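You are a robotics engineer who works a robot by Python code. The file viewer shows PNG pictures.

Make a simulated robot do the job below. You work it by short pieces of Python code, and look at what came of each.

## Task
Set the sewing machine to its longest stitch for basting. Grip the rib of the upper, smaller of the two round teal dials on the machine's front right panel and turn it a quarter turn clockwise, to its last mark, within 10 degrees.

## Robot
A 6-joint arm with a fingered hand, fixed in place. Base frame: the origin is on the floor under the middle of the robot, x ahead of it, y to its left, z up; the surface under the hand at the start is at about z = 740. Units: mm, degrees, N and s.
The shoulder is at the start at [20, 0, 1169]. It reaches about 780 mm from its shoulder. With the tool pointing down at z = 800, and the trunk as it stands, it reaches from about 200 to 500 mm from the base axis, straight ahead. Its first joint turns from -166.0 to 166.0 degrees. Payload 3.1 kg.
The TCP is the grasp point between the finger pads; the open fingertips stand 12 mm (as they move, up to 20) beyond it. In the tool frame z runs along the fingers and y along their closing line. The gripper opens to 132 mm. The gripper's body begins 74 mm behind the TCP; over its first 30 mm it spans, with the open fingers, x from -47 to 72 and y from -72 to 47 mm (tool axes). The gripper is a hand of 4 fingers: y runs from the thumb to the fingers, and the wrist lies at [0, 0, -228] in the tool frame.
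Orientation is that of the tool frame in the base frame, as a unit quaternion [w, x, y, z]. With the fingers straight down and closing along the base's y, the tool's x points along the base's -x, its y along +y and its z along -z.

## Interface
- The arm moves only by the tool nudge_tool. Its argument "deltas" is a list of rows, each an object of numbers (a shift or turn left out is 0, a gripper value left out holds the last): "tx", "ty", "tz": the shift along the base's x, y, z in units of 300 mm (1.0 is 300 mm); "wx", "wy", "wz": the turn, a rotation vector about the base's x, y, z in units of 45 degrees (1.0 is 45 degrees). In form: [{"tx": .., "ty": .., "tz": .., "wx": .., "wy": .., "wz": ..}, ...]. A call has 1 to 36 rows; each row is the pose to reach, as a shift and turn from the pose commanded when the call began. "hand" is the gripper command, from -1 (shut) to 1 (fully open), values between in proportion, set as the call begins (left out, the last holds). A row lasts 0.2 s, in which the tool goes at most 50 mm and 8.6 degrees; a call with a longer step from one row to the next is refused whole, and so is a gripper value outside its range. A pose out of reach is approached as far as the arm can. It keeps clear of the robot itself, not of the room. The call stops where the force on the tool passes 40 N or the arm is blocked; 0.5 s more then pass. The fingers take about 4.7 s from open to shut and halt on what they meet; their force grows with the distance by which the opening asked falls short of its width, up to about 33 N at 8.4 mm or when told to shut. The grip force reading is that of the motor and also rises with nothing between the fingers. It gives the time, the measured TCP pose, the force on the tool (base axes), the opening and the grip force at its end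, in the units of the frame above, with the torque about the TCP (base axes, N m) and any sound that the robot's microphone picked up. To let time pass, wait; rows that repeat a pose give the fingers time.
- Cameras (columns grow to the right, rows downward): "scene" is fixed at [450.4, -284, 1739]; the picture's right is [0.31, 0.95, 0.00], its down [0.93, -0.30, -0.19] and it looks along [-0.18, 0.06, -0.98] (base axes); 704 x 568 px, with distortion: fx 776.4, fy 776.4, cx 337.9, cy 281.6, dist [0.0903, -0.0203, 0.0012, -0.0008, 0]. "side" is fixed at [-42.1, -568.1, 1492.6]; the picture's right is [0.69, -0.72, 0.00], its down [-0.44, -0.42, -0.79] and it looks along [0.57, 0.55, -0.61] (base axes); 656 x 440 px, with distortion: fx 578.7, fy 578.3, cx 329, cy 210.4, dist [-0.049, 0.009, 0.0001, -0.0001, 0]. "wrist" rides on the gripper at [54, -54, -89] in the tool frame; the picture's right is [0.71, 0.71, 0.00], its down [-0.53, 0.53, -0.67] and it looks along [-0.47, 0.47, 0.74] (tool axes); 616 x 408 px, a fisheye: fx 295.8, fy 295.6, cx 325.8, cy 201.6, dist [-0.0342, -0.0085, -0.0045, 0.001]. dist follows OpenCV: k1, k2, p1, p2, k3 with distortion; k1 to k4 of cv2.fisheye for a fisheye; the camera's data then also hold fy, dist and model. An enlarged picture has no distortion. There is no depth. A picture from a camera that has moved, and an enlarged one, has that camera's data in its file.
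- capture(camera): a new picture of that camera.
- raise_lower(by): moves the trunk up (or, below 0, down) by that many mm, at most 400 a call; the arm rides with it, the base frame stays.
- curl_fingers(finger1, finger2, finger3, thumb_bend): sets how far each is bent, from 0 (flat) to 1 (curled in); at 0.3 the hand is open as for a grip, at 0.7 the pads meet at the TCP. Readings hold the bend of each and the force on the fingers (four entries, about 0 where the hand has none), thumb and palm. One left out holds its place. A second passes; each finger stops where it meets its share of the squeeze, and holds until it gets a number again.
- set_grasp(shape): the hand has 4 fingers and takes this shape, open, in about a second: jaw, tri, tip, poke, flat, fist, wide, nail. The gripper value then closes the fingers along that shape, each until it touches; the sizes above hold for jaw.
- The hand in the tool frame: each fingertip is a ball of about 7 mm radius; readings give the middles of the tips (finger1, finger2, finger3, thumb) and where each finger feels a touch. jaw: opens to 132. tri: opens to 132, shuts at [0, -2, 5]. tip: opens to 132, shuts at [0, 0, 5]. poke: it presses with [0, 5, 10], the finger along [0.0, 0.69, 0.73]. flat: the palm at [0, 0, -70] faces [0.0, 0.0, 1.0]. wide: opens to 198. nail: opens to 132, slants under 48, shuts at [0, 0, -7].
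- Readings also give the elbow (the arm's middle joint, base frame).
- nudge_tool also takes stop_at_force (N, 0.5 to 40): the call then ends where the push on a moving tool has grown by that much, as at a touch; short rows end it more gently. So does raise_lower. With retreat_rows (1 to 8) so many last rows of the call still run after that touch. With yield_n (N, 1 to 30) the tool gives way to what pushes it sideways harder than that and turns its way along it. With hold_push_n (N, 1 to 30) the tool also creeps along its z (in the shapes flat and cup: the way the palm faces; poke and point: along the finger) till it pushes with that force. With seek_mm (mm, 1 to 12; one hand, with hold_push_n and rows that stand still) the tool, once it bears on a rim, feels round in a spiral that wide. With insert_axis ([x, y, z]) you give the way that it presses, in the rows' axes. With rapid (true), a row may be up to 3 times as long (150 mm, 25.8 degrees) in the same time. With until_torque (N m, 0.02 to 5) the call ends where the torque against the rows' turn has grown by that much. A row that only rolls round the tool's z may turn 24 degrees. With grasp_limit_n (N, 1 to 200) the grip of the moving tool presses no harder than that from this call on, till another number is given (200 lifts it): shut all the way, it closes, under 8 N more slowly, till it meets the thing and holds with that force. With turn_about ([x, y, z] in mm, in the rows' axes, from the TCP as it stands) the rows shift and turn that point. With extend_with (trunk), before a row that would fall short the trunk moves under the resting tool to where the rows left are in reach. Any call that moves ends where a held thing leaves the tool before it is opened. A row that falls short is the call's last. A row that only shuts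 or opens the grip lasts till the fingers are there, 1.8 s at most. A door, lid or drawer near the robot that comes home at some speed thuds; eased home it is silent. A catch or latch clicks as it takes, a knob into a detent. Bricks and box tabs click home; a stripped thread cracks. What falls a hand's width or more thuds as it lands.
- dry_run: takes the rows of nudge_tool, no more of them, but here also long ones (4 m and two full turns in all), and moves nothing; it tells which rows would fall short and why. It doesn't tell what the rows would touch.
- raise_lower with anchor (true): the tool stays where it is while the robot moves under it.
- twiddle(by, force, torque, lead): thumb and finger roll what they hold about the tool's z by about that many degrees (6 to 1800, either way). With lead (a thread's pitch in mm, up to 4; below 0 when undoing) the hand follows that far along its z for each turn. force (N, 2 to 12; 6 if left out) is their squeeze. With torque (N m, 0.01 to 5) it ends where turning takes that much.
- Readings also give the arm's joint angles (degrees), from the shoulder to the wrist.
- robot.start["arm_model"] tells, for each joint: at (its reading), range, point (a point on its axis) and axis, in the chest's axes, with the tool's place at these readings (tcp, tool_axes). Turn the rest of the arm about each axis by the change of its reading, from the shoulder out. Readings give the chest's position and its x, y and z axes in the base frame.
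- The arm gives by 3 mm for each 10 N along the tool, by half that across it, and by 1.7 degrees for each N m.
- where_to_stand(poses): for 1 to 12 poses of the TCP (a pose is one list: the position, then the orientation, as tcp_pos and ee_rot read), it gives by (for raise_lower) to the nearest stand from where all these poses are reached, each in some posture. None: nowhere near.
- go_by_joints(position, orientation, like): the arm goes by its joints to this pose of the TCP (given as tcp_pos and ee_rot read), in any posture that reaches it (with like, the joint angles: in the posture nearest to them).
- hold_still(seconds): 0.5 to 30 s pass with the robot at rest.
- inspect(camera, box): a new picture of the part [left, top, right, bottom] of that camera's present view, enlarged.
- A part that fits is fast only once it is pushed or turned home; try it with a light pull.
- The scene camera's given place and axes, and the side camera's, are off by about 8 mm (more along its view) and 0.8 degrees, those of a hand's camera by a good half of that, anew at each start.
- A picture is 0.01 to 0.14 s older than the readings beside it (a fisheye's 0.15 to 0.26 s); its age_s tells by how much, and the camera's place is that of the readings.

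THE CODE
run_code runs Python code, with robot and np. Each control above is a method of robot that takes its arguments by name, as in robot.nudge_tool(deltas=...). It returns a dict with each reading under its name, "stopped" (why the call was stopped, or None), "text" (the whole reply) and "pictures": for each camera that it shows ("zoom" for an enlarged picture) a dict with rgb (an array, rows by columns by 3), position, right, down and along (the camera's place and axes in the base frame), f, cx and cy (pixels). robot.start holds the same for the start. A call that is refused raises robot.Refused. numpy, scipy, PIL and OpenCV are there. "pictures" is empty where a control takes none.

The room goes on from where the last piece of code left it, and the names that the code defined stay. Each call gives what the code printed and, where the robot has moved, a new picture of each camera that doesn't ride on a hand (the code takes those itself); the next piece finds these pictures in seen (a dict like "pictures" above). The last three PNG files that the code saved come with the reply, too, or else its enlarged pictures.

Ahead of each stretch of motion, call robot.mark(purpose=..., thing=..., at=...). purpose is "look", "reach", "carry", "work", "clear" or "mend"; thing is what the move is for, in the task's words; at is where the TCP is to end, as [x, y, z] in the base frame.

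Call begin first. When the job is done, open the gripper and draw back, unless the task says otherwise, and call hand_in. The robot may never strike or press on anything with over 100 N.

Request:
begin()

```text
The code runs in /workdir/runs/start0.
t: 0.0
tcp_pos: [383.4, -90.0, 1088.7]
ee_rot: [-0.001, 0.0, 1.0, 0.0]
contact_force: [-0.1, -0.6, -0.7]
moment: [-0.05, 0.0, 0.0]
width: 132.2
grasp_force: 0.0
shape: jaw
bend: [0.3, 0.3, 0.3, 0.3]
finger forces: [0.1, 0.1, 0.0, 0.0, 0.0, 0.0]
fingertips: [[72.4, -0.1, 5.9], [-0.5, 71.8, 5.0], [-72.6, -0.4, 5.0], [-0.2, -72.9, 5.2]]
joint angles: [14.0, 18.9, 0.0, 99.7, 0.0, 61.4, -104.0]
elbow: [138.2, -28.2, 1419.5]
trunk travel left (down, up): [-293.0, 92.0]
chest position: [2.5, 0.7, 1167.2]
chest axes: [[1.0, 0.0, -0.001], [0.0, 1.0, -0.0005], [0.001, 0.0005, 1.0]]
at 0 s; pictures: scene, side
```

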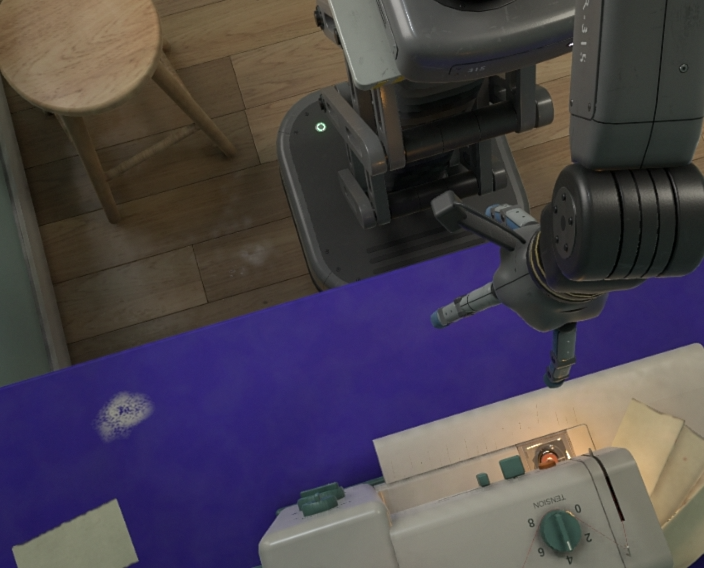

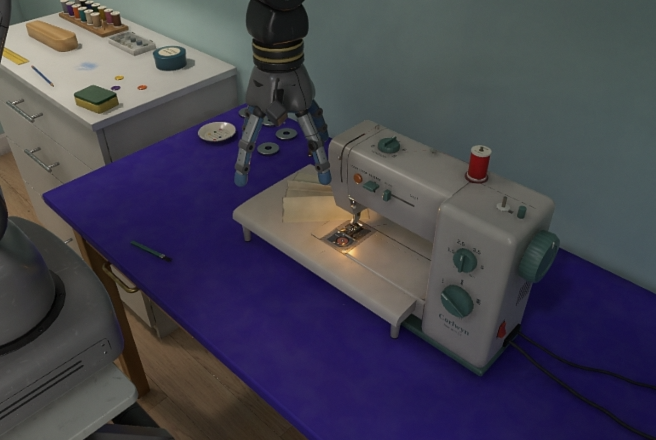

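```python
from PIL import Image
import json
print(robot.start.keys())
print(robot.start['arm_model'])
for k,v in robot.start['pictures'].items():
    print(k,{a:b for a,b in v.items() if a!='rgb'})
z1=robot.inspect(camera='side',box=[425,225,505,325])['pictures']['zoom']
z2=robot.inspect(camera='scene',box=[270,460,390,550])['pictures']['zoom']
w=robot.capture(camera='wrist')['pictures']['wrist']
for n,p in [('z1',z1),('z2',z2),('w',w)]:
    Image.fromarray(p['rgb']).save(n+'.png'); print(n,p['rgb'].shape,{a:b for a,b in p.items() if a!='rgb'})
```

```text
dict_keys(['stopped', 'text', 't', 'tcp_pos', 'ee_rot', 'contact_force', 'moment', 'width', 'grasp_force', 'shape', 'bend', 'finger forces', 'fingertips', 'joint angles', 'elbow', 'trunk travel left (down, up)', 'chest position', 'chest axes', 'pictures', 'arm_model'])
{'at': [14.01, 18.85, 0.0, 99.75, 0.0, 61.4, -104.01], 'range': [[-164.0, 164.0], [-84.0, 118.0], [0.0, 0.0], [2.0, 147.0], [-164.0, 164.0], [-115.0, 115.0], [-172.0, 172.0]], 'point': [[19.0, -0.5, -150.4], [18.8, -0.6, 0.7], [44.6, -7.1, 78.7], [135.6, -29.9, 249.9], [224.9, -52.2, 238.1], [381.6, -91.2, 150.2], [381.6, -91.2, 80.2]], 'axis': [[0.001, 0.0005, -1.0], [0.2421, 0.9703, 0.0007], [0.0, 0.0, 0.0], [0.2421, 0.9703, 0.0007], [0.8524, -0.2123, -0.4779], [0.2421, 0.9703, 0.0007], [0.001, 0.0004, -1.0]], 'slides': [False, False, False, False, False, False, False], 'tcp': [381.8, -91.1, -77.6], 'tool_axes': [[-1.0, 0.0, -0.001], [0.0, 1.0, 0.0004], [0.001, 0.0004, -1.0]]}
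scene {'position': array([ 450.4, -284. , 1739. ]), 'right': array([0.3089, 0.9511, 0.    ]), 'down': array([ 0.933, -0.303, -0.194]), 'along': array([-0.1846,  0.0599, -0.981 ]), 'f': 776.4, 'cx': 337.9, 'cy': 281.6, 'fy': 776.4, 'dist': array([ 0.0903, -0.0203,  0.0012, -0.0008,  0.    ]), 'model': 'radial', 'age_s': 0.057}
wrist {'position': array([ 329.5, -143.9, 1177.4]), 'right': array([-0.7076,  0.7066,  0.0008]), 'down': array([0.5274, 0.5274, 0.6661]), 'along': array([ 0.4703,  0.4717, -0.7458]), 'f': 295.8, 'cx': 325.8, 'cy': 201.6, 'fy': 295.6, 'dist': array([-0.0342, -0.0085, -0.0045,  0.001 ]), 'model': 'fisheye', 'age_s': 0.189}
side {'position': array([ -42.1, -568.1, 1492.6]), 'right': array([ 0.6901, -0.7237,  0.    ]), 'down': array([-0.4434, -0.4228, -0.7903]), 'along': array([ 0.5719,  0.5454, -0.6127]), 'f': 578.7, 'cx': 329.0, 'cy': 210.4, 'fy': 578.3, 'dist': array([-0.049 ,  0.009 ,  0.0001, -0.0001,  0.    ]), 'model': 'radial', 'age_s': 0.083}
z1 (444, 656, 3) {'position': array([ -42.1, -568.1, 1492.6]), 'right': array([ 0.6901, -0.7237,  0.    ]), 'down': array([-0.4434, -0.4228, -0.7903]), 'along': array([ 0.5719,  0.5454, -0.6127]), 'f': 2548.4, 'cx': -273.9, 'cy': -64.5, 'age_s': 0.083}
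z2 (570, 704, 3) {'position': array([ 450.4, -284. , 1739. ]), 'right': array([0.3089, 0.9511, 0.    ]), 'down': array([ 0.933, -0.303, -0.194]), 'along': array([-0.1846,  0.0599, -0.981 ]), 'f': 4582.0, 'cx': 398.0, 'cy': -1021.2, 'age_s': 0.057}
w (408, 616, 3) {'position': array([ 329.5, -143.9, 1177.4]), 'right': array([-0.7076,  0.7066,  0.0008]), 'down': array([0.5274, 0.5274, 0.6661]), 'along': array([ 0.4703,  0.4717, -0.7458]), 'f': 295.8, 'cx': 325.8, 'cy': 201.6, 'fy': 295.6, 'dist': array([-0.0342, -0.0085, -0.0045,  0.001 ]), 'model': 'fisheye', 'age_s': 0.189}
at 0 s; pictures: z1.png, z2.png, w.png
```

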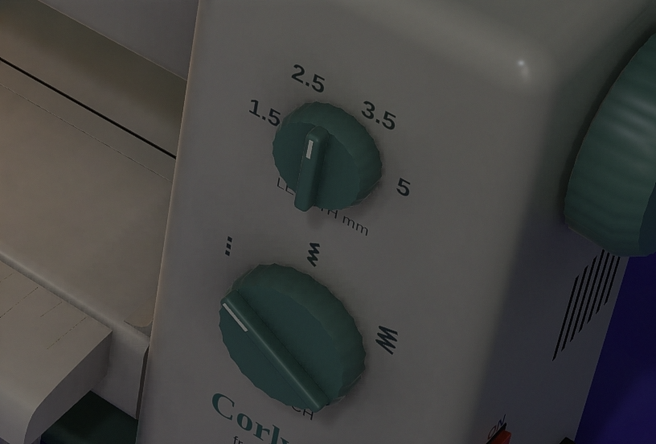

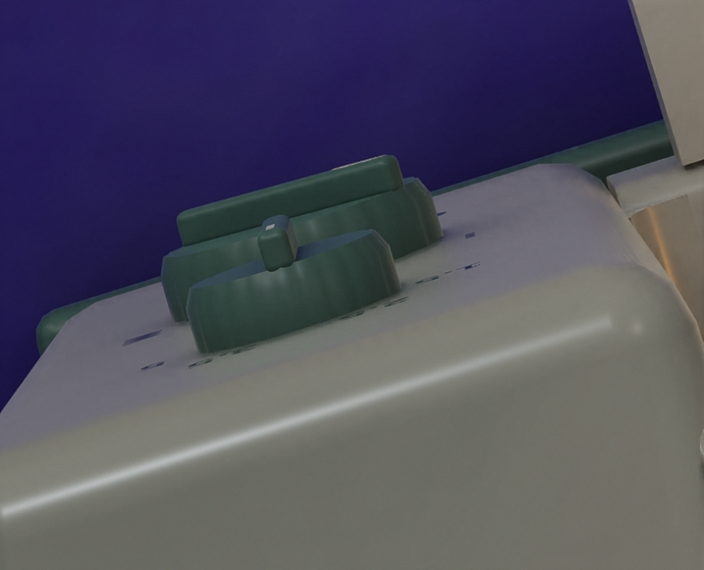

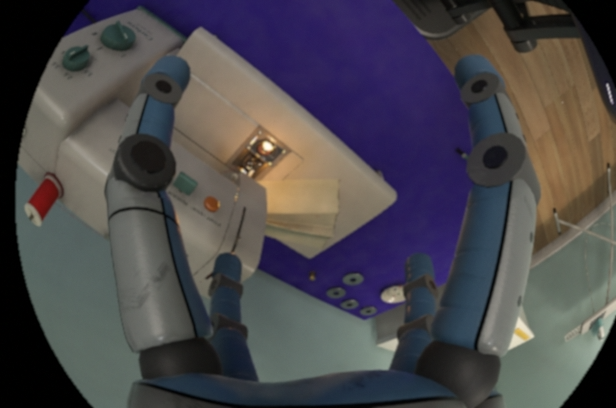

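```python
z1=robot.inspect(camera='side',box=[435,232,495,288])['pictures']['zoom']
z3=robot.inspect(camera='wrist',box=[45,10,155,85])['pictures']['zoom']
z4=robot.inspect(camera='scene',box=[240,320,704,568])['pictures']['zoom']
def save(n,p,s=1,g=1.0):
    a=p['rgb']
    if g!=1.0: a=(255*(a/255.)**g).astype(np.uint8)
    im=Image.fromarray(a); im=im.resize((int(im.width*s),int(im.height*s)),Image.LANCZOS); im.save(n+'.png'); print(n,p['rgb'].shape,{a:b for a,b in p.items() if a!='rgb'})
save('z1',z1,2,0.7);save('z3',z3,2,0.7);save('z4',z4,2,0.7)
```

```text
z1 (444, 656, 3) {'position': array([ -42.1, -568.1, 1492.6]), 'right': array([ 0.6901, -0.7237,  0.    ]), 'down': array([-0.4434, -0.4228, -0.7903]), 'along': array([ 0.5719,  0.5454, -0.6127]), 'f': 4552.4, 'cx': -745.9, 'cy': -170.2, 'age_s': 0.083}
z3 (616, 616, 3) {'position': array([ 329.5, -143.9, 1177.4]), 'right': array([-0.7076,  0.7066,  0.0008]), 'down': array([0.5274, 0.5274, 0.6661]), 'along': array([ 0.4703,  0.4717, -0.7458]), 'f': 372.0, 'cx': 797.6, 'cy': 797.6, 'age_s': 0.189}
z4 (570, 704, 3) {'position': array([ 450.4, -284. , 1739. ]), 'right': array([0.3089, 0.9511, 0.    ]), 'down': array([ 0.933, -0.303, -0.194]), 'along': array([-0.1846,  0.0599, -0.981 ]), 'f': 1194.9, 'cx': 150.2, 'cy': 117.2, 'age_s': 0.057}
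at 0 s; pictures: z1.png, z3.png, z4.png
```

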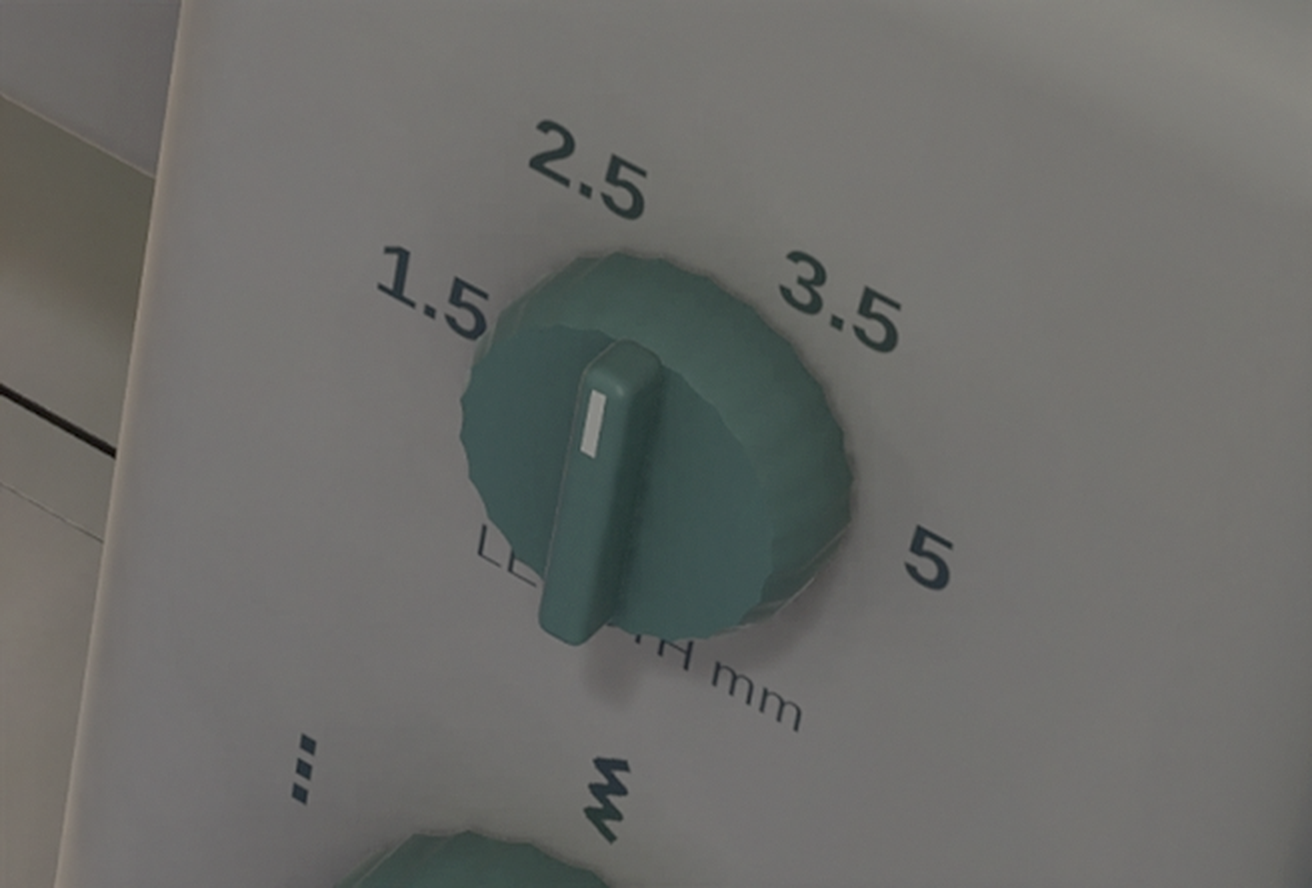

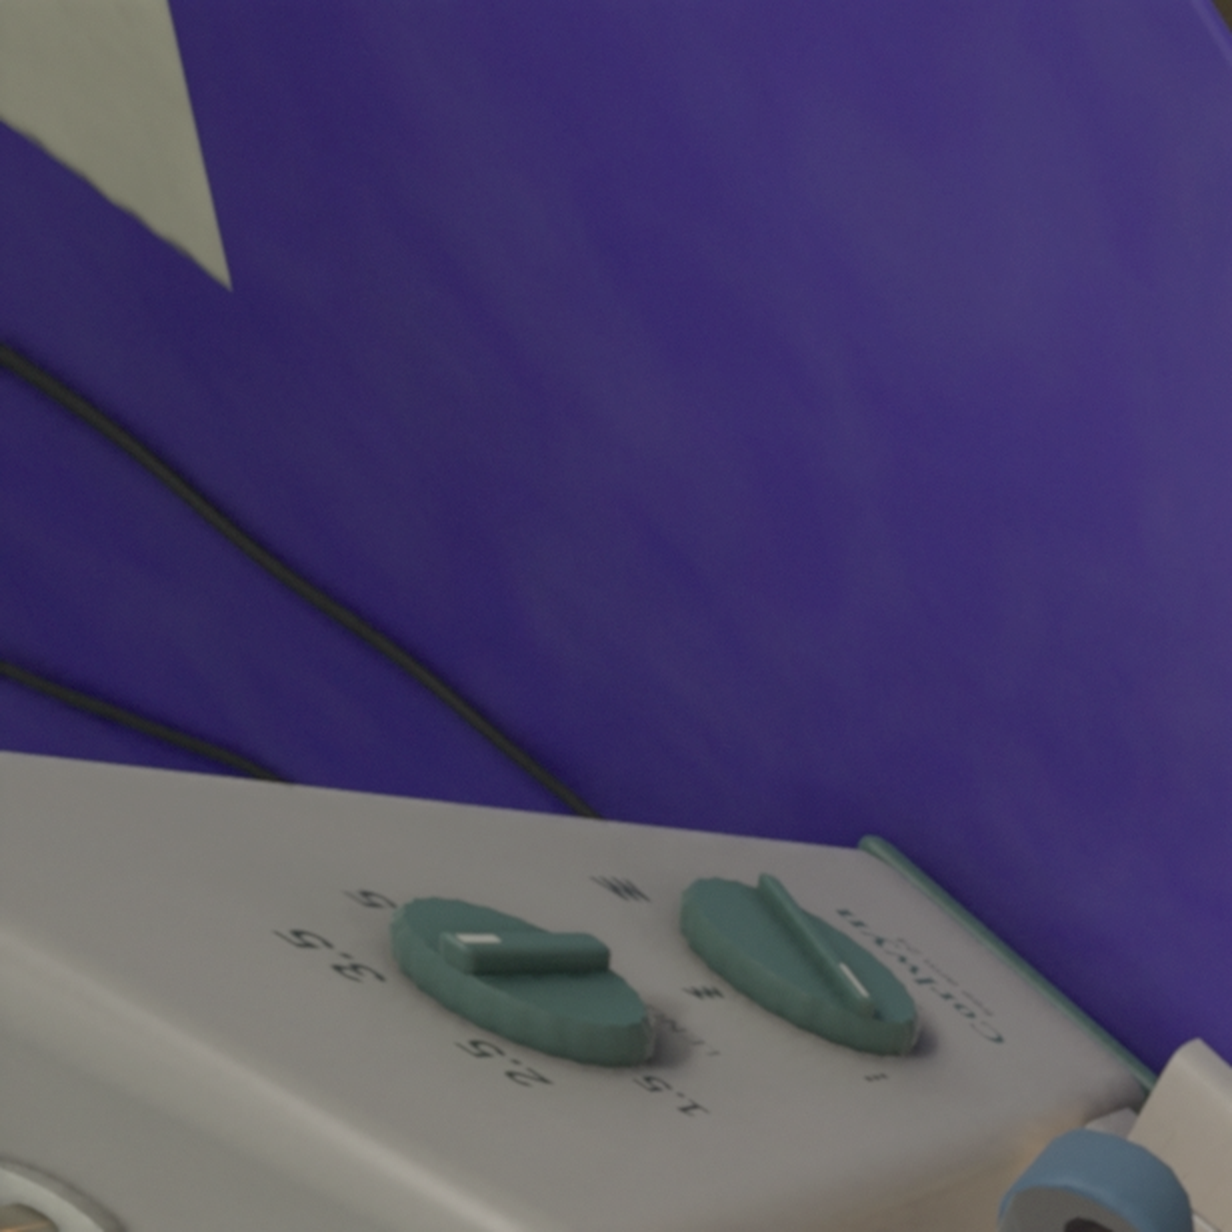

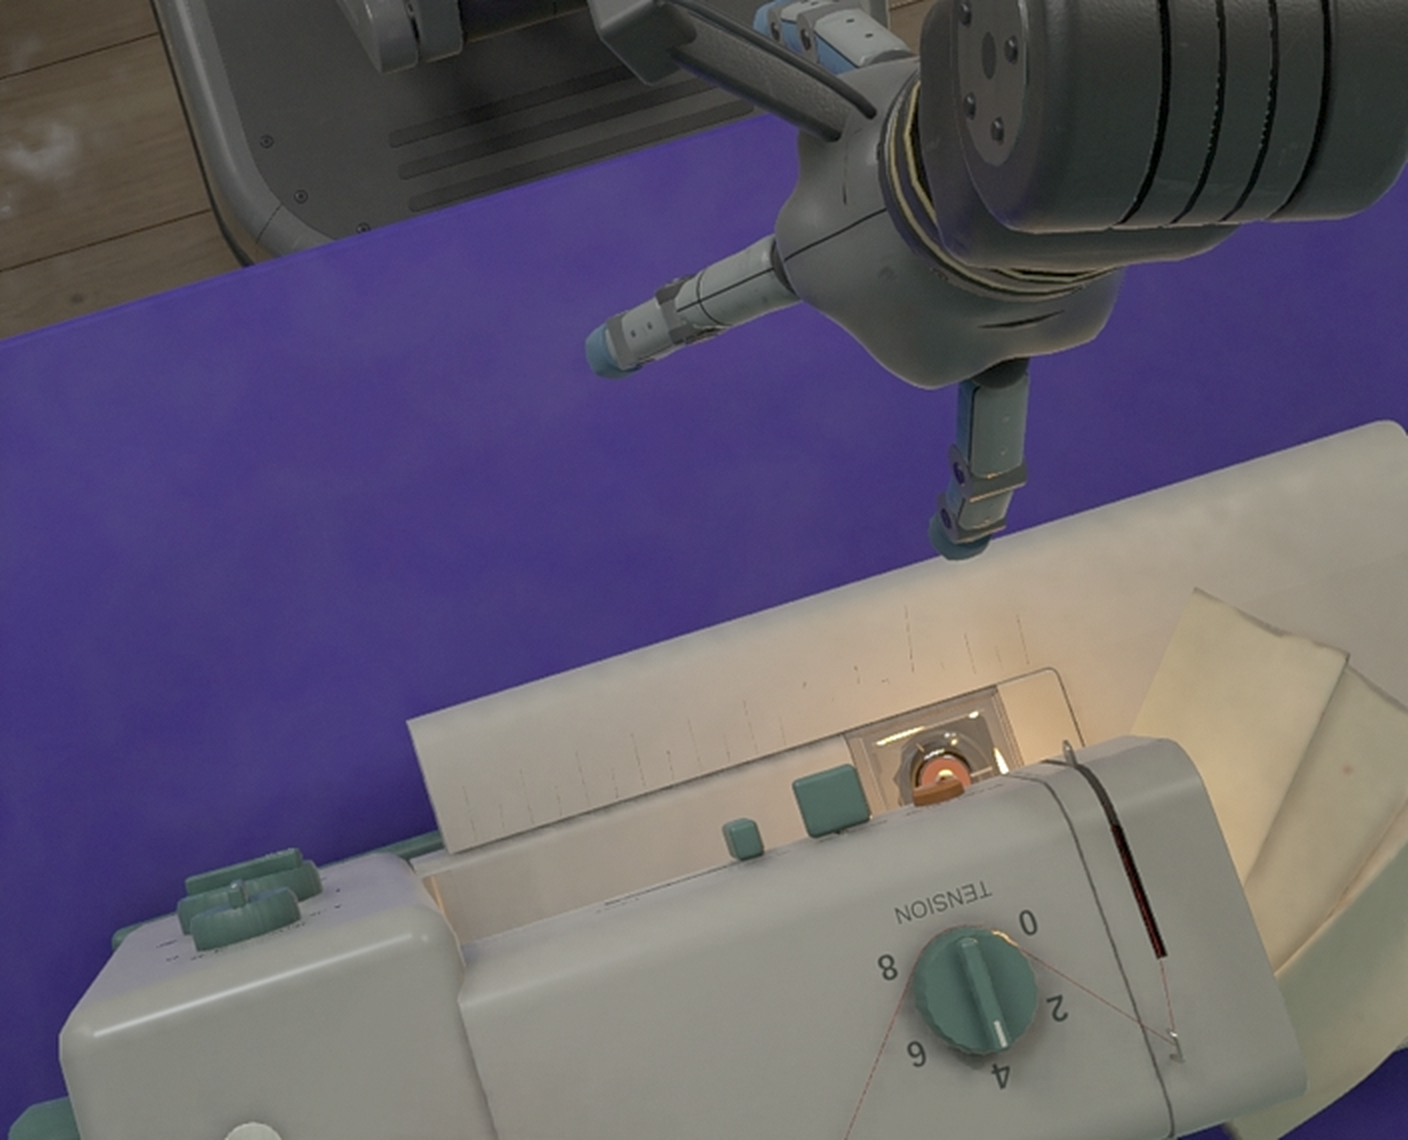

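```python
def ray(p,u,v,s=1):
    u=(u+0.5)/s-0.5; v=(v+0.5)/s-0.5
    d=p['along']+p['right']*(u-p['cx'])/p['f']+p['down']*(v-p['cy'])/p['f']
    return np.array(p['position'],float),d/np.linalg.norm(d)
def tri(rs):
    A=sum(np.eye(3)-np.outer(d,d) for o,d in rs); b=sum((np.eye(3)-np.outer(d,d))@o for o,d in rs)
    x=np.linalg.solve(A,b); return x.round(1),[round(float(np.linalg.norm(np.cross(x-o,d))),1) for o,d in rs]
def onplane(r,ax,val):
    o,d=r; return o+d*(val-o[ax])/d[ax]
a,b,c=ray(z1,593.5,424,2),ray(z3,479,939,2),ray(z2,270,227)
print('mark',tri([a,b,c]),tri([a,b]),tri([a,c]),tri([b,c]))
for n,pa,pb,pc in [('5',(929,558),(372,899),(153,366)),('2.5dot',(585,190),(506,1056),None),('3.5dot',(836,322),(338,953),None),('1.5dot',(430,312),(675,1090),None),('zz',(607,797),(704,993),None),('dash',(304,768),(877,1077),(470,235)),('ribbot',(562,630),(596,942),None),('ribtop',(600,382),(452,940),None)]:
    rs=[ray(z1,*pa,2),ray(z3,*pb,2)]
    print(n,tri(rs), tri(rs+[ray(z2,*pc)]) if pc else '')
# machine direction
for pts,z in [(((408,720),(1385,421)),820),(((452,852),(1045,668)),820),(((92,1035),(405,937)),1030),(((0,342),(760,118)),740)]:
    p,q=[onplane(ray(z4,*x,2),2,z) for x in pts]; print(p,q,np.degrees(np.arctan2(-(q-p)[0],(q-p)[1])))
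for n,pt in dict(l=(190,298),r=(388,245),lb=(200,352),rb=(399,289),ribl=(259,235),ribr=(286,228),ribbl=(266,270),ribbr=(294,263)).items(): print(n,onplane(ray(z2,*pt),2,950 if 'rib' not in n else 968).round(1))
```

```text
mark (array([ 493.9, -310.7,  970.3]), [8.0, 3.2, 10.0]) (array([ 490.7, -304.2,  972.9]), [1.8, 1.8]) (array([ 491.1, -312.8,  974.8]), [8.7, 8.7]) (array([ 499.4, -317.9,  960.9]), [4.4, 4.4])
5 (array([ 506.5, -328.7,  962.2]), [1.5, 1.5]) (array([ 509.7, -335.6,  959.9]), [8.1, 3.4, 10.5])
2.5dot (array([ 504.8, -292.3,  982.9]), [1.8, 1.8]) 
3.5dot (array([ 505.8, -316.5,  982.2]), [1.8, 1.8]) 
1.5dot (array([ 504.9, -280. ,  961.3]), [1.9, 1.9]) 
zz (array([ 506.7, -304.6,  917.8]), [2.2, 2.2]) 
dash (array([ 506.4, -274.8,  901.1]), [2.1, 2.1]) (array([ 510. , -280.6,  897.8]), [8.0, 3.2, 10.3])
ribbot (array([ 491.8, -304.5,  948.4]), [1.9, 1.9]) 
ribtop (array([ 490.7, -304.1,  977.7]), [1.9, 1.9]) 
[ 467.17993812 -247.05668942  820.        ] [476.40176992 147.54956173 820.        ] -1.3387418036104304
[ 518.00611177 -246.74975875  820.        ] [523.35404653 -11.66480033 820.        ] -1.3031937540980945
[ 518.70343594 -368.51625381 1030.        ] [ 520.72796138 -275.59060269 1030.        ] -1.248077512370072
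[ 267.0109036  -358.12266044  740.        ] [274.66768744 -19.27997307 740.        ] -1.294484928464076
l [ 503.7 -337.7  950. ]
r [ 505.7 -303.8  950. ]
lb [ 512.4 -338.7  950. ]
rb [ 513.  -304.2  950. ]
ribl [ 496.5 -322.8  968. ]
ribr [ 496.8 -318.3  968. ]
ribbl [ 502.1 -323.4  968. ]
ribbr [ 502.4 -318.7  968. ]
at 0 s; pictures: none, as the robot has not moved
```

```python
f1=robot.inspect(camera='side',box=[220,90,350,200])['pictures']['zoom']
f2=robot.inspect(camera='scene',box=[420,280,590,400])['pictures']['zoom']
f3=robot.inspect(camera='wrist',box=[190,235,270,335])['pictures']['zoom']
save('f1',f1,2,0.7);save('f2',f2,2,0.7);save('f3',f3,1.5,0.7)
```

```text
f1 (444, 656, 3) {'position': array([ -42.1, -568.1, 1492.6]), 'right': array([ 0.6901, -0.7237,  0.    ]), 'down': array([-0.4434, -0.4228, -0.7903]), 'along': array([ 0.5719,  0.5454, -0.6127]), 'f': 2323.7, 'cx': 505.3, 'cy': 485.6, 'age_s': 0.083}
f2 (570, 704, 3) {'position': array([ 450.4, -284. , 1739. ]), 'right': array([0.3089, 0.9511, 0.    ]), 'down': array([ 0.933, -0.303, -0.194]), 'along': array([-0.1846,  0.0599, -0.981 ]), 'f': 3252.0, 'cx': -343.1, 'cy': 41.1, 'age_s': 0.057}
f3 (616, 616, 3) {'position': array([ 329.5, -143.9, 1177.4]), 'right': array([-0.7076,  0.7066,  0.0008]), 'down': array([0.5274, 0.5274, 0.6661]), 'along': array([ 0.4703,  0.4717, -0.7458]), 'f': 1456.8, 'cx': 846.4, 'cy': -167.9, 'age_s': 0.189}
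at 0 s; pictures: f1.png, f2.png, f3.png
```

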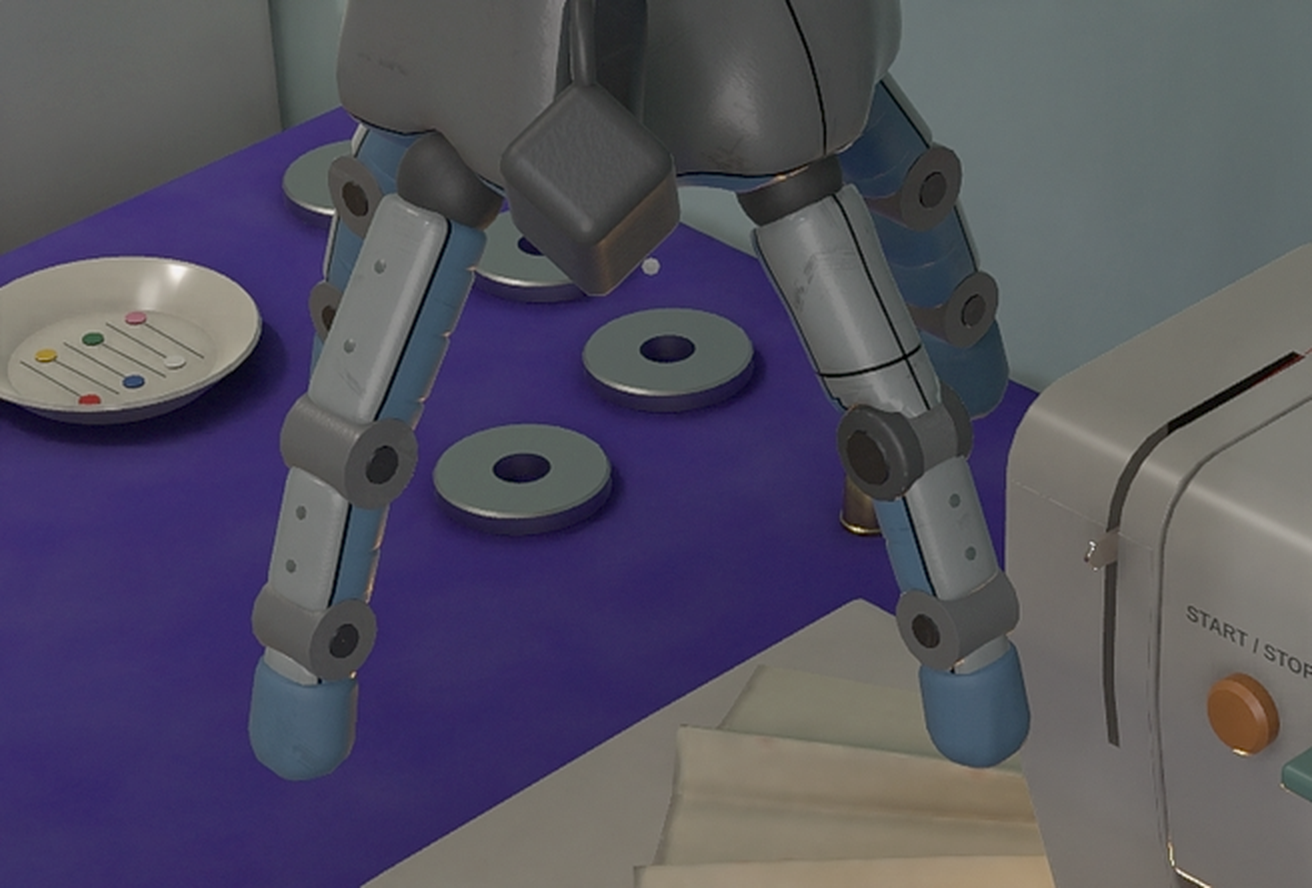

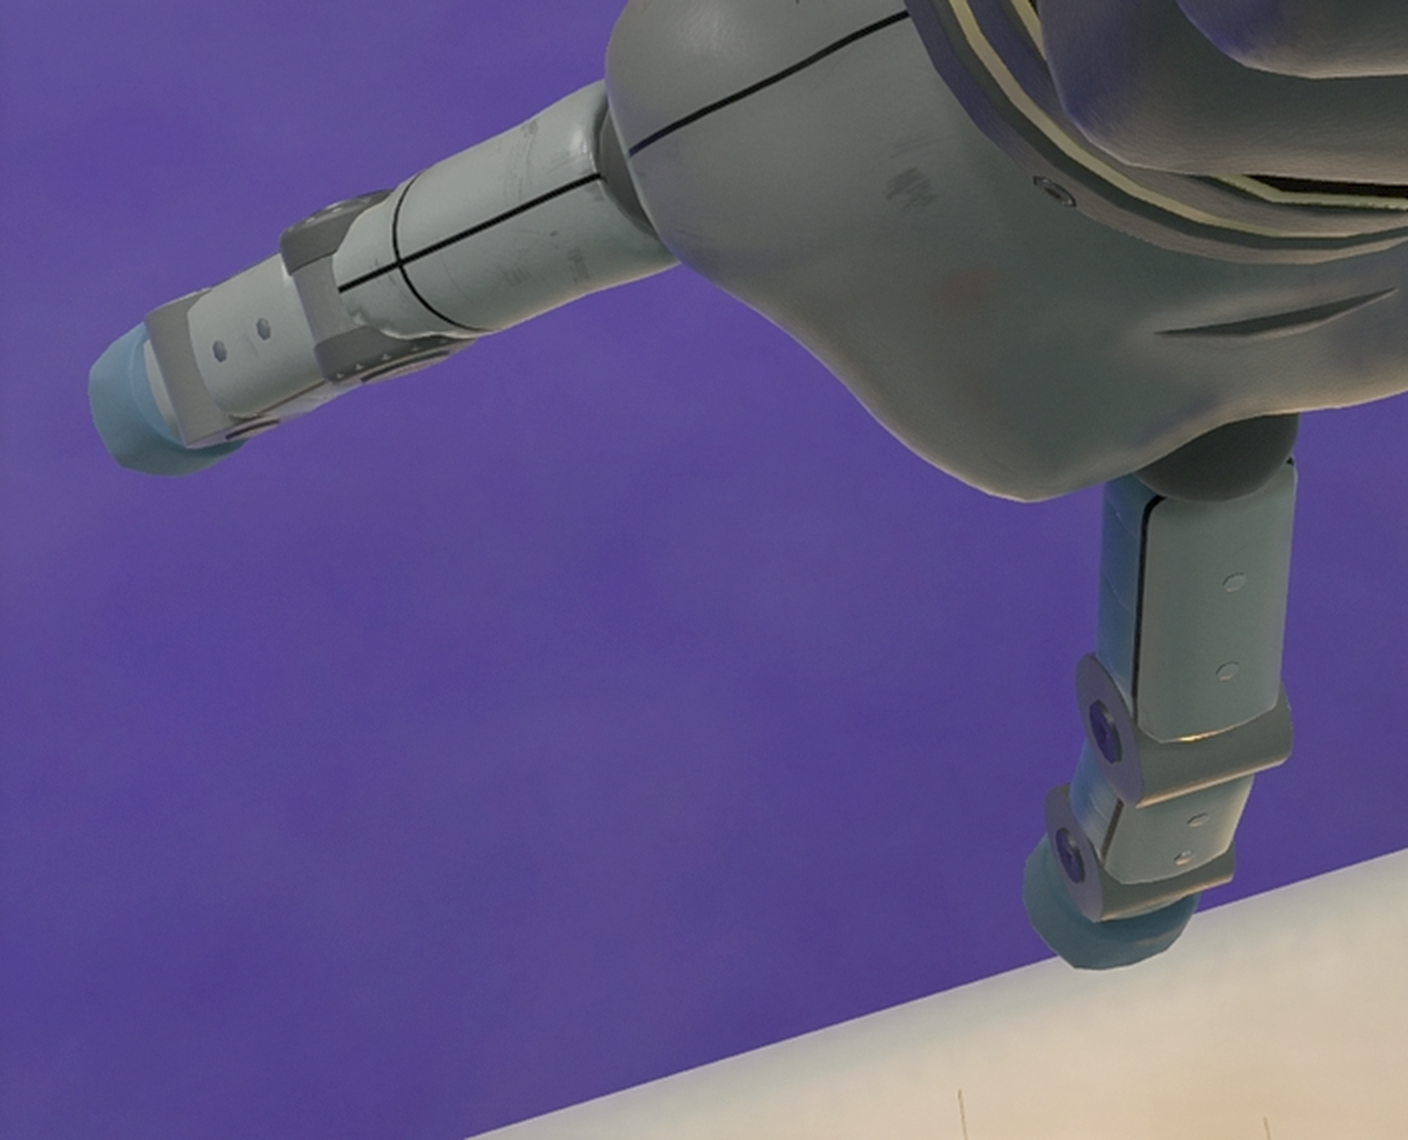

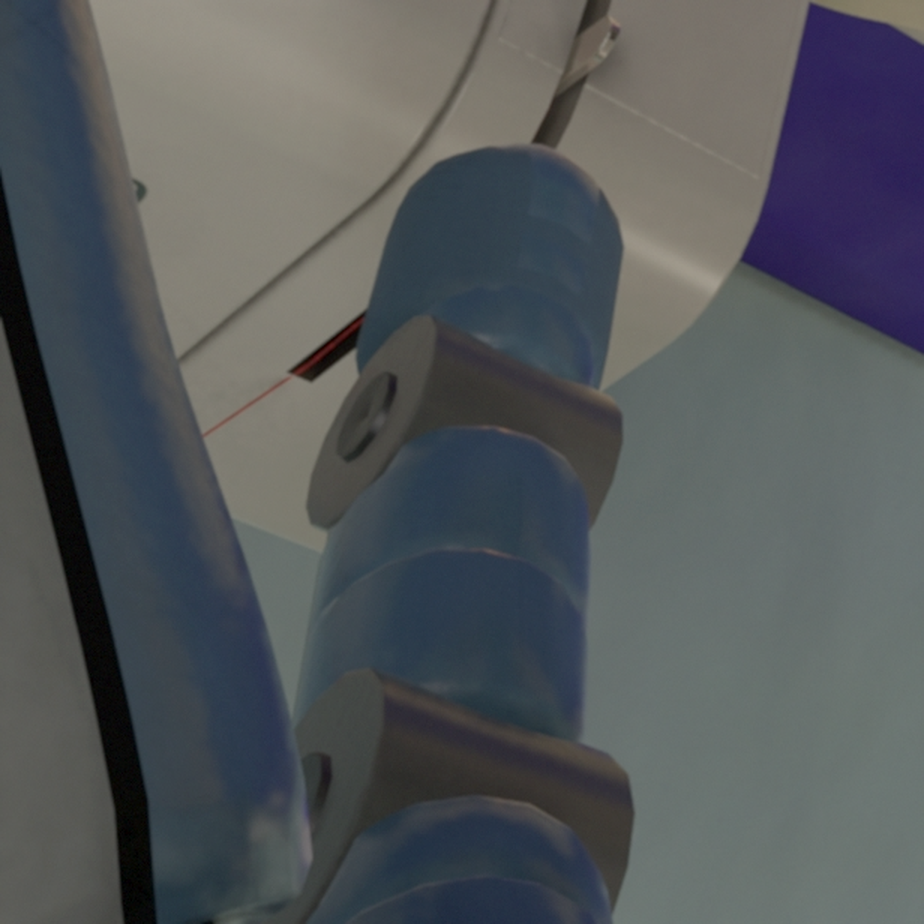

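```python
from scipy.spatial.transform import Rotation as Rot
np.set_printoptions(precision=2,suppress=True)
def Rq(q): return Rot.from_quat([q[1],q[2],q[3],q[0]])
def qR(R): q=R.as_quat(); return [float(q[3]),float(q[0]),float(q[1]),float(q[2])]
def proj(p,X,s=1):
    d=np.array(X)-p['position']; z=d@p['along']
    return (np.array([p['cx']+p['f']*(d@p['right'])/z,p['cy']+p['f']*(d@p['down'])/z])+0.5)*s-0.5
S=robot.start; P0=np.array(S['tcp_pos']); R0=Rq(S['ee_rot'])
for t in S['fingertips']:
    X=P0+R0.apply(t); print(X,proj(f1,X,2),proj(f2,X,2),proj(f3,X,1.5))
def row(dp,dR=None):
    w=np.degrees(dR.as_rotvec())/45 if dR is not None else np.zeros(3); d=np.array(dp)/300
    return dict(tx=float(d[0]),ty=float(d[1]),tz=float(d[2]),wx=float(w[0]),wy=float(w[1]),wz=float(w[2]))
Rb=Rot.from_matrix(np.array([[0,0,-1],[0,1,0],[1,0,0]]).T)
def Rroll(a,yaw=0): return Rot.from_euler('z',yaw,degrees=True)*Rot.from_euler('x',a,degrees=True)*Rb
for a0 in [-45,0,45]:
    rows=[row(np.array([430,-310,960])-P0,Rroll(a0)*R0.inv())]+[row(np.array([487,-310,960])-P0,Rroll(a0+k)*R0.inv()) for k in (0,45,90)]
    print(a0,robot.dry_run(deltas=rows)['text'])
```

```text
[ 310.99  -90.1  1082.94] [345.13 744.37] [ 664.44 -505.18] [ 2550.08 -1362.95]
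[ 383.89  -18.2  1083.7 ] [402.5  396.81] [1565.4   -67.17] [1979.52  208.24]
[ 455.99  -90.4  1083.55] [999.54 390.46] [1163.92  816.25] [538.56 206.25]
[ 383.59 -162.9  1083.5 ] [1014.51  732.82] [242.25 358.9 ] [  -37.99 -1364.09]
-45 would fall short: row 1, 2, 3, 4 (row 1: joint 6 at its end (1 is at the shoulder); short by 166.0 mm and 63.0 degrees; another posture of the arm reaches the last pose; with extend_with the robot looks for a place from which the rows are in reach)
fingertips at the last pose, as now bent (base frame): [[492.0, -260.0, 910.0], [491.0, -260.0, 1012.0], [491.0, -361.0, 1012.0], [491.0, -362.0, 910.0]]
0 would fall short: row 1, 2, 3, 4 (row 1: joint 6 at its end (1 is at the shoulder); short by 165.0 mm and 58.0 degrees; another posture of the arm reaches the last pose; with extend_with the robot looks for a place from which the rows are in reach)
fingertips at the last pose, as now bent (base frame): [[492.0, -239.0, 961.0], [491.0, -311.0, 1033.0], [491.0, -383.0, 961.0], [491.0, -311.0, 888.0]]
45 would fall short: row 1, 2, 3, 4 (row 1: joint 6 at its end (1 is at the shoulder); short by 151.0 mm and 58.0 degrees; another posture of the arm reaches the last pose; with extend_with the robot looks for a place from which the rows are in reach)
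fingertips at the last pose, as now bent (base frame): [[492.0, -260.0, 1012.0], [491.0, -361.0, 1012.0], [491.0, -361.0, 910.0], [491.0, -259.0, 910.0]]
at 0 s; pictures: scene, side
```

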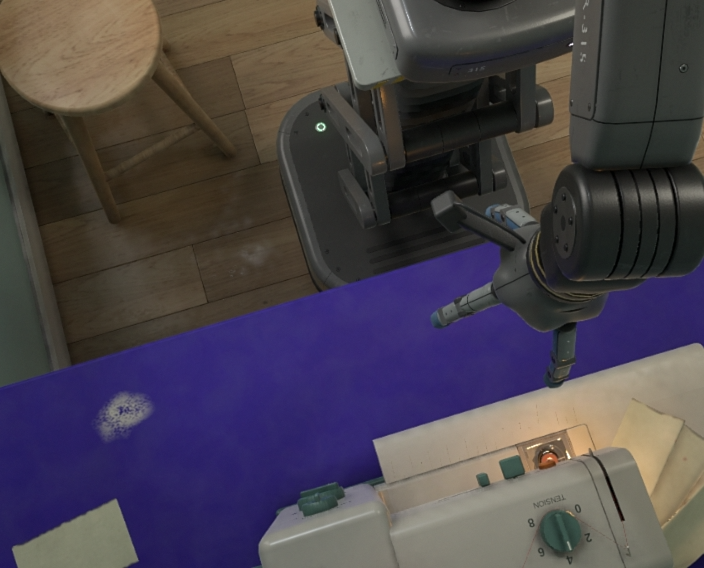

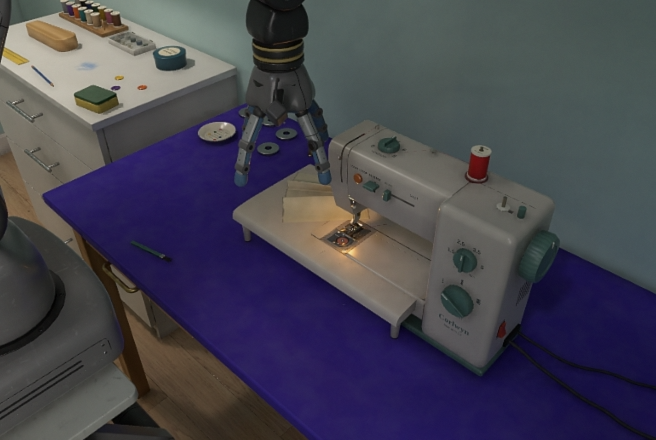

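```python
from scipy.optimize import least_squares
M=S['arm_model']; q0=np.array(M['at']); pts=np.array(M['point']); axs=np.array(M['axis']); rng=np.array(M['range'])
Cp=np.array(S['chest position']); Ca=np.array(S['chest axes']).T
def fk(q,dz=0,full=False):
    R=np.eye(3); t=np.zeros(3); js=[]
    for i in range(7):
        js.append(Ca@(R@pts[i]+t)+Cp+[0,0,dz])
        if i==2: continue
        Ri=Rot.from_rotvec(axs[i]/np.linalg.norm(axs[i])*np.radians(q[i]-q0[i])).as_matrix()
        t=t+R@(pts[i]-Ri@pts[i]); R=R@Ri
    p=Ca@(R@np.array(M['tcp'])+t)+Cp+[0,0,dz]; Ro=Rot.from_matrix(Ca@R@np.array(M['tool_axes']).T)
    return (p,Ro,np.array(js)) if full else (p,Ro)
idx=[0,1,3,4,5,6]
def ik(p,R,qs,dz=0):
    def f(x):
        q=np.zeros(7); q[idx]=x; a,b=fk(q,dz); return np.r_[a-p,300*(b*R.inv()).as_rotvec()]
    r=least_squares(f,np.clip(np.array(qs,float)[idx],rng[idx,0]+.01,rng[idx,1]-.01),bounds=(rng[idx,0],rng[idx,1])); q=np.zeros(7); q[idx]=r.x; return q,np.linalg.norm(r.fun)
print(fk(q0)[0])
rs=np.random.RandomState(0)
for dz in (0,-100):
  for x in (430,487):
    sols=[]
    for k in range(25):
        q,e=ik(np.array([x,-311,960]),Rroll(0),rs.uniform(rng[:,0],rng[:,1]),dz)
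        if e<0.1 and not any(np.abs(q-s).max()<1 for s in sols): sols.append(q)
    for s in sols: print(dz,x,s,fk(s,dz,True)[2][3])
```

```text
[ 384.22  -90.44 1089.26]
0 430 [ 59.82  72.59   0.    95.71 -60.34 -84.15 -79.85] [ 158.16 -235.15 1217.93]
0 430 [ 59.84  72.62   0.    95.69 119.65  84.15 100.14] [ 158.1  -235.21 1217.82]
0 487 [ 52.59  75.14   0.    86.4  -54.05 -78.91 -75.14] [ 187.86 -217.62 1205.79]
0 487 [ 52.61  75.16   0.    86.37 125.95  78.91 104.86] [ 187.81 -217.68 1205.67]
-100 430 [ 59.84  53.37   0.   107.73 118.81  80.63 106.49] [ 142.19 -207.82 1204.76]
-100 430 [ 59.82  53.34   0.   107.74 -61.19 -80.62 -73.5 ] [ 142.22 -207.74 1204.87]
-100 487 [ 52.59  56.53   0.    98.66 -55.24 -75.23 -69.83] [ 171.81 -196.63 1191.3 ]
-100 487 [ 52.61  56.55   0.    98.65 124.76  75.24 110.16] [ 171.78 -196.71 1191.2 ]
at 0 s; pictures: none, as the robot has not moved
```

```python
tipsO=np.array([[79,0,12],[0,79,12],[-79,0,12],[0,-79,12],[70,-70,-89]])
for a0,x in [(0,430),(-45,430),(45,430),(0,400)]:
    qg,e=ik(np.array([x,-311,960]),Rroll(a0),[60,72,0,95,-60,-84,-80+a0]); print(a0,qg)
    for s in np.linspace(0,1,11):
        p,R=fk(q0+(qg-q0)*s); T=p+R.apply(tipsO); print('  ',round(s,1),p,T[T[:,0].argmax()],T[:,2].min().round())
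```

```text
0 [ 59.82  72.59   0.    95.71 -60.34 -84.15 -79.85]
   0.0 [ 384.22  -90.44 1089.26] [ 463.22  -90.44 1077.26] 1077.0
   0.1 [ 419.19 -152.16 1059.23] [ 498.93 -157.42 1058.69] 1036.0
   0.2 [ 446.87 -209.73 1034.87] [ 525.7  -216.53 1046.06] 1001.0
   0.3 [ 468.05 -259.35 1014.69] [ 544.52 -264.64 1037.26] 971.0
   0.4 [ 483.23 -298.44  997.34] [ 555.85 -300.19 1030.65] 945.0
   0.5 [ 492.45 -325.62  982.1 ] [ 559.54 -323.   1025.43] 922.0
   0.6 [ 495.33 -340.7   969.03] [ 555.05 -334.08 1021.7 ] 902.0
   0.7 [ 491.21 -344.52  959.01] [ 541.62 -335.43 1020.33] 887.0
   0.8 [ 479.37 -338.96  953.39] [ 518.59 -329.84 1022.41] 876.0
   0.9 [ 459.15 -326.71  953.49] [ 485.45 -320.58 1028.69] 874.0
   1.0 [ 430. -311.  960.] [ 442. -311.  881.] 881.0
-45 [  59.82   72.59    0.     95.72  -60.35  -84.15 -124.85]
   0.0 [ 384.22  -90.44 1089.26] [ 463.22  -90.44 1077.26] 1077.0
   0.1 [ 419.19 -152.16 1059.23] [ 499.08 -151.27 1057.92] 1037.0
   0.2 [ 446.86 -209.73 1034.88] [ 526.17 -204.48 1043.17] 1004.0
   0.3 [ 468.04 -259.34 1014.7 ] [ 545.25 -247.08 1031.26] 975.0
   0.4 [ 483.22 -298.43  997.35] [ 556.64 -277.48 1020.93] 951.0
   0.5 [ 492.44 -325.62  982.1 ] [ 560.18 -295.37 1011.79] 931.0
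   0.6 [ 495.31 -340.7   969.04] [ 555.36 -301.54 1004.35] 914.0
   0.7 [ 491.2  -344.52  959.01] [ 541.56 -297.78  999.81] 901.0
   0.8 [ 479.36 -338.96  953.39] [ 518.25 -286.67  999.63] 894.0
   0.9 [ 459.14 -326.71  953.49] [ 485.1  -271.34 1004.92] 895.0
   1.0 [ 430. -311.  960.] [ 442.   -366.86  904.14] 904.0
45 [ 59.82  72.59   0.    95.72 -60.34 -84.16 -34.86]
   0.0 [ 384.22  -90.44 1089.26] [ 463.22  -90.44 1077.26] 1077.0
   0.1 [ 419.19 -152.16 1059.23] [ 498.28 -163.55 1059.39] 1035.0
   0.2 [ 446.87 -209.73 1034.87] [ 523.36 -228.47 1048.39] 999.0
   0.3 [ 468.05 -259.34 1014.68] [ 539.82 -282.11 1041.44] 967.0
   0.4 [ 483.24 -298.43  997.34] [ 548.54 -323.13 1036.2 ] 940.0
   0.5 [ 492.45 -325.61  982.09] [ 549.84 -351.66 1031.21] 916.0
   0.6 [ 495.33 -340.68  969.02] [ 543.67 -368.87 1026.06] 898.0
   0.7 [ 491.21 -344.51  959.  ] [ 532.   -276.85  970.96] 886.0
   0.8 [ 479.37 -338.95  953.38] [ 513.94 -272.06  980.14] 882.0
   0.9 [ 459.15 -326.7   953.49] [ 484.02 -263.41  995.44] 873.0
   1.0 [ 430. -311.  960.] [ 442.   -255.14  904.14] 861.0
0 [ 64.12  71.72   0.    99.52 -64.39 -86.19 -82.1 ]
   0.0 [ 384.22  -90.44 1089.26] [ 463.22  -90.44 1077.26] 1077.0
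   0.1 [ 416.48 -155.77 1058.24] [ 496.22 -160.99 1057.43] 1035.0
   0.2 [ 440.75 -216.29 1033.02] [ 519.69 -222.8  1043.56] 1000.0
   0.3 [ 458.19 -267.89 1011.88] [ 535.01 -272.52 1033.41] 970.0
   0.4 [ 469.6  -307.85  993.43] [ 542.86 -308.55 1025.33] 943.0
   0.5 [ 475.21 -334.8   977.01] [ 543.25 -330.81 1018.72] 919.0
   0.6 [ 474.76 -348.67  963.01] [ 535.67 -340.51 1014.08] 898.0
   0.7 [ 467.7  -350.55  952.71] [ 519.4  -339.97 1012.71] 881.0
   0.8 [ 453.33 -342.69  947.88] [ 493.71 -332.39 1016.06] 871.0
   0.9 [ 430.99 -328.27  950.1 ] [ 458.04 -321.49 1024.98] 871.0
   1.0 [ 400. -311.  960.] [ 412. -311. 1039.] 881.0
at 0 s; pictures: none, as the robot has not moved
```

```python
Ppre=np.array([435.,-310,960]); Rpre=Rroll(45,-1.0)
qg,e=ik(Ppre,Rpre,[60,72,0,95,-60,-84,-35]); print(qg,e)
N=22; u=np.linspace(0,1,N+1); ss=0.5*u+0.5*(3*u**2-2*u**3)
path=[];q=q0.copy()
for s in ss:
    pt=P0+(Ppre-P0)*np.array([s**3,1-(1-s)**1.7,s])+np.array([-10*np.sin(np.pi*s),0,0])
    qw=q0+(qg-q0)*s
    t=np.clip((s-0.3)/0.7,0,1); qw[4]=qg[4]*t**1.7
    def f(x):
        qq=qw.copy(); qq[[0,1,3]]=x; return fk(qq)[0]-pt
    r=least_squares(f,q[[0,1,3]]); q=qw.copy(); q[[0,1,3]]=r.x
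    p,R,js=fk(q,0,True); path.append((p,R))
    T=p+R.apply(tipsO)
    st=(np.linalg.norm(p-path[-2][0]),np.degrees((R*path[-2][1].inv()).magnitude())) if len(path)>1 else (0,0)
    print(q.round(),p.round(),'wrist',js[5].round(),'maxx',T[:,0].max().round(),np.round(st,1))
rows=[row(p-P0,R*R0.inv()) for p,R in path[1:]]
print(robot.dry_run(deltas=rows)['text'])
```

```text
[ 58.72  72.48   0.    96.19 -58.23 -83.98 -35.38] 3.1740546213421135e-13
[  14.   19.    0.  100.   -0.   61. -104.] [ 383.  -90. 1089.] wrist [ 384.  -90. 1316.] maxx 462.0 [0 0]
[  15.   18.    0.  103.   -0.   58. -102.] [ 383. -100. 1085.] wrist [ 374.  -97. 1313.] maxx 462.0 [10.1  4. ]
[  17.   16.    0.  106.   -0.   53. -100.] [ 382. -111. 1081.] wrist [ 362. -105. 1308.] maxx 461.0 [12.1  4.8]
[ 19.  15.   0. 109.  -0.  48. -98.] [ 381. -124. 1077.] wrist [ 349. -113. 1302.] maxx 459.0 [13.8  5.5]
[ 21.  14.   0. 112.  -0.  42. -95.] [ 379. -138. 1071.] wrist [ 335. -121. 1294.] maxx 456.0 [15.1  6. ]
[ 23.  13.   0. 116.  -0.  35. -92.] [ 378. -153. 1066.] wrist [ 321. -128. 1285.] maxx 452.0 [16.   6.4]
[ 25.  13.   0. 119.  -0.  28. -88.] [ 377. -168. 1059.] wrist [ 307. -135. 1274.] maxx 447.0 [16.6  6.7]
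[ 27.  13.   0. 122.  -0.  21. -85.] [ 377. -184. 1053.] wrist [ 294. -141. 1261.] maxx 442.0 [16.9  6.9]
[ 29.  13.   0. 125.  -0.  13. -81.] [ 377. -199. 1046.] wrist [ 283. -146. 1247.] maxx 436.0 [16.9  6.6]
[ 31.  15.   0. 128.  -2.   5. -77.] [ 377. -214. 1039.] wrist [ 273. -151. 1231.] maxx 433.0 [16.7  5.8]
[ 33.  17.   0. 130.  -4.  -3. -74.] [ 378. -229. 1032.] wrist [ 264. -156. 1215.] maxx 437.0 [16.2  5.2]
[ 35.  19.   0. 131.  -7. -11. -70.] [ 380. -242. 1024.] wrist [ 255. -162. 1197.] maxx 441.0 [15.5  4.8]
[ 37.  22.   0. 132. -11. -20. -66.] [ 382. -255. 1017.] wrist [ 247. -170. 1179.] maxx 444.0 [14.7  4.6]
[ 40.  26.   0. 132. -15. -28. -62.] [ 386. -266. 1010.] wrist [ 238. -179. 1160.] maxx 447.0 [13.9  4.7]
[ 42.  30.   0. 132. -20. -36. -58.] [ 390. -276. 1003.] wrist [ 230. -190. 1141.] maxx 450.0 [13.   4.9]
[ 45.  35.   0. 130. -25. -43. -55.] [ 395. -285.  996.] wrist [ 223. -203. 1120.] maxx 452.0 [12.1  5.3]
[ 48.  40.   0. 128. -30. -51. -51.] [ 401. -292.  989.] wrist [ 215. -217. 1098.] maxx 454.0 [11.3  5.7]
[ 51.  45.   0. 125. -35. -58. -48.] [ 407. -298.  983.] wrist [ 209. -232. 1076.] maxx 455.0 [10.4  6.1]
[ 53.  51.   0. 121. -41. -64. -45.] [ 413. -303.  977.] wrist [ 205. -247. 1052.] maxx 455.0 [9.6 6.3]
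[ 55.  57.   0. 115. -46. -70. -42.] [ 419. -306.  972.] wrist [ 202. -262. 1027.] maxx 455.0 [8.8 6.4]
[ 57.  62.   0. 109. -50. -76. -39.] [ 425. -308.  967.] wrist [ 202. -277. 1003.] maxx 453.0 [7.9 6.3]
[ 58.  68.   0. 103. -55. -80. -37.] [ 430. -310.  963.] wrist [ 204. -292.  980.] maxx 451.0 [6.9 5.9]
[ 59.  72.   0.  96. -58. -84. -35.] [ 435. -310.  960.] wrist [ 207. -306.  960.] maxx 448.0 [5.8 5.4]
every row is in reach
fingertips at the last pose, as now bent (base frame): [[440.0, -260.0, 910.0], [440.0, -260.0, 1012.0], [438.0, -362.0, 1012.0], [439.0, -362.0, 910.0]]
at 0 s; pictures: scene, side
```

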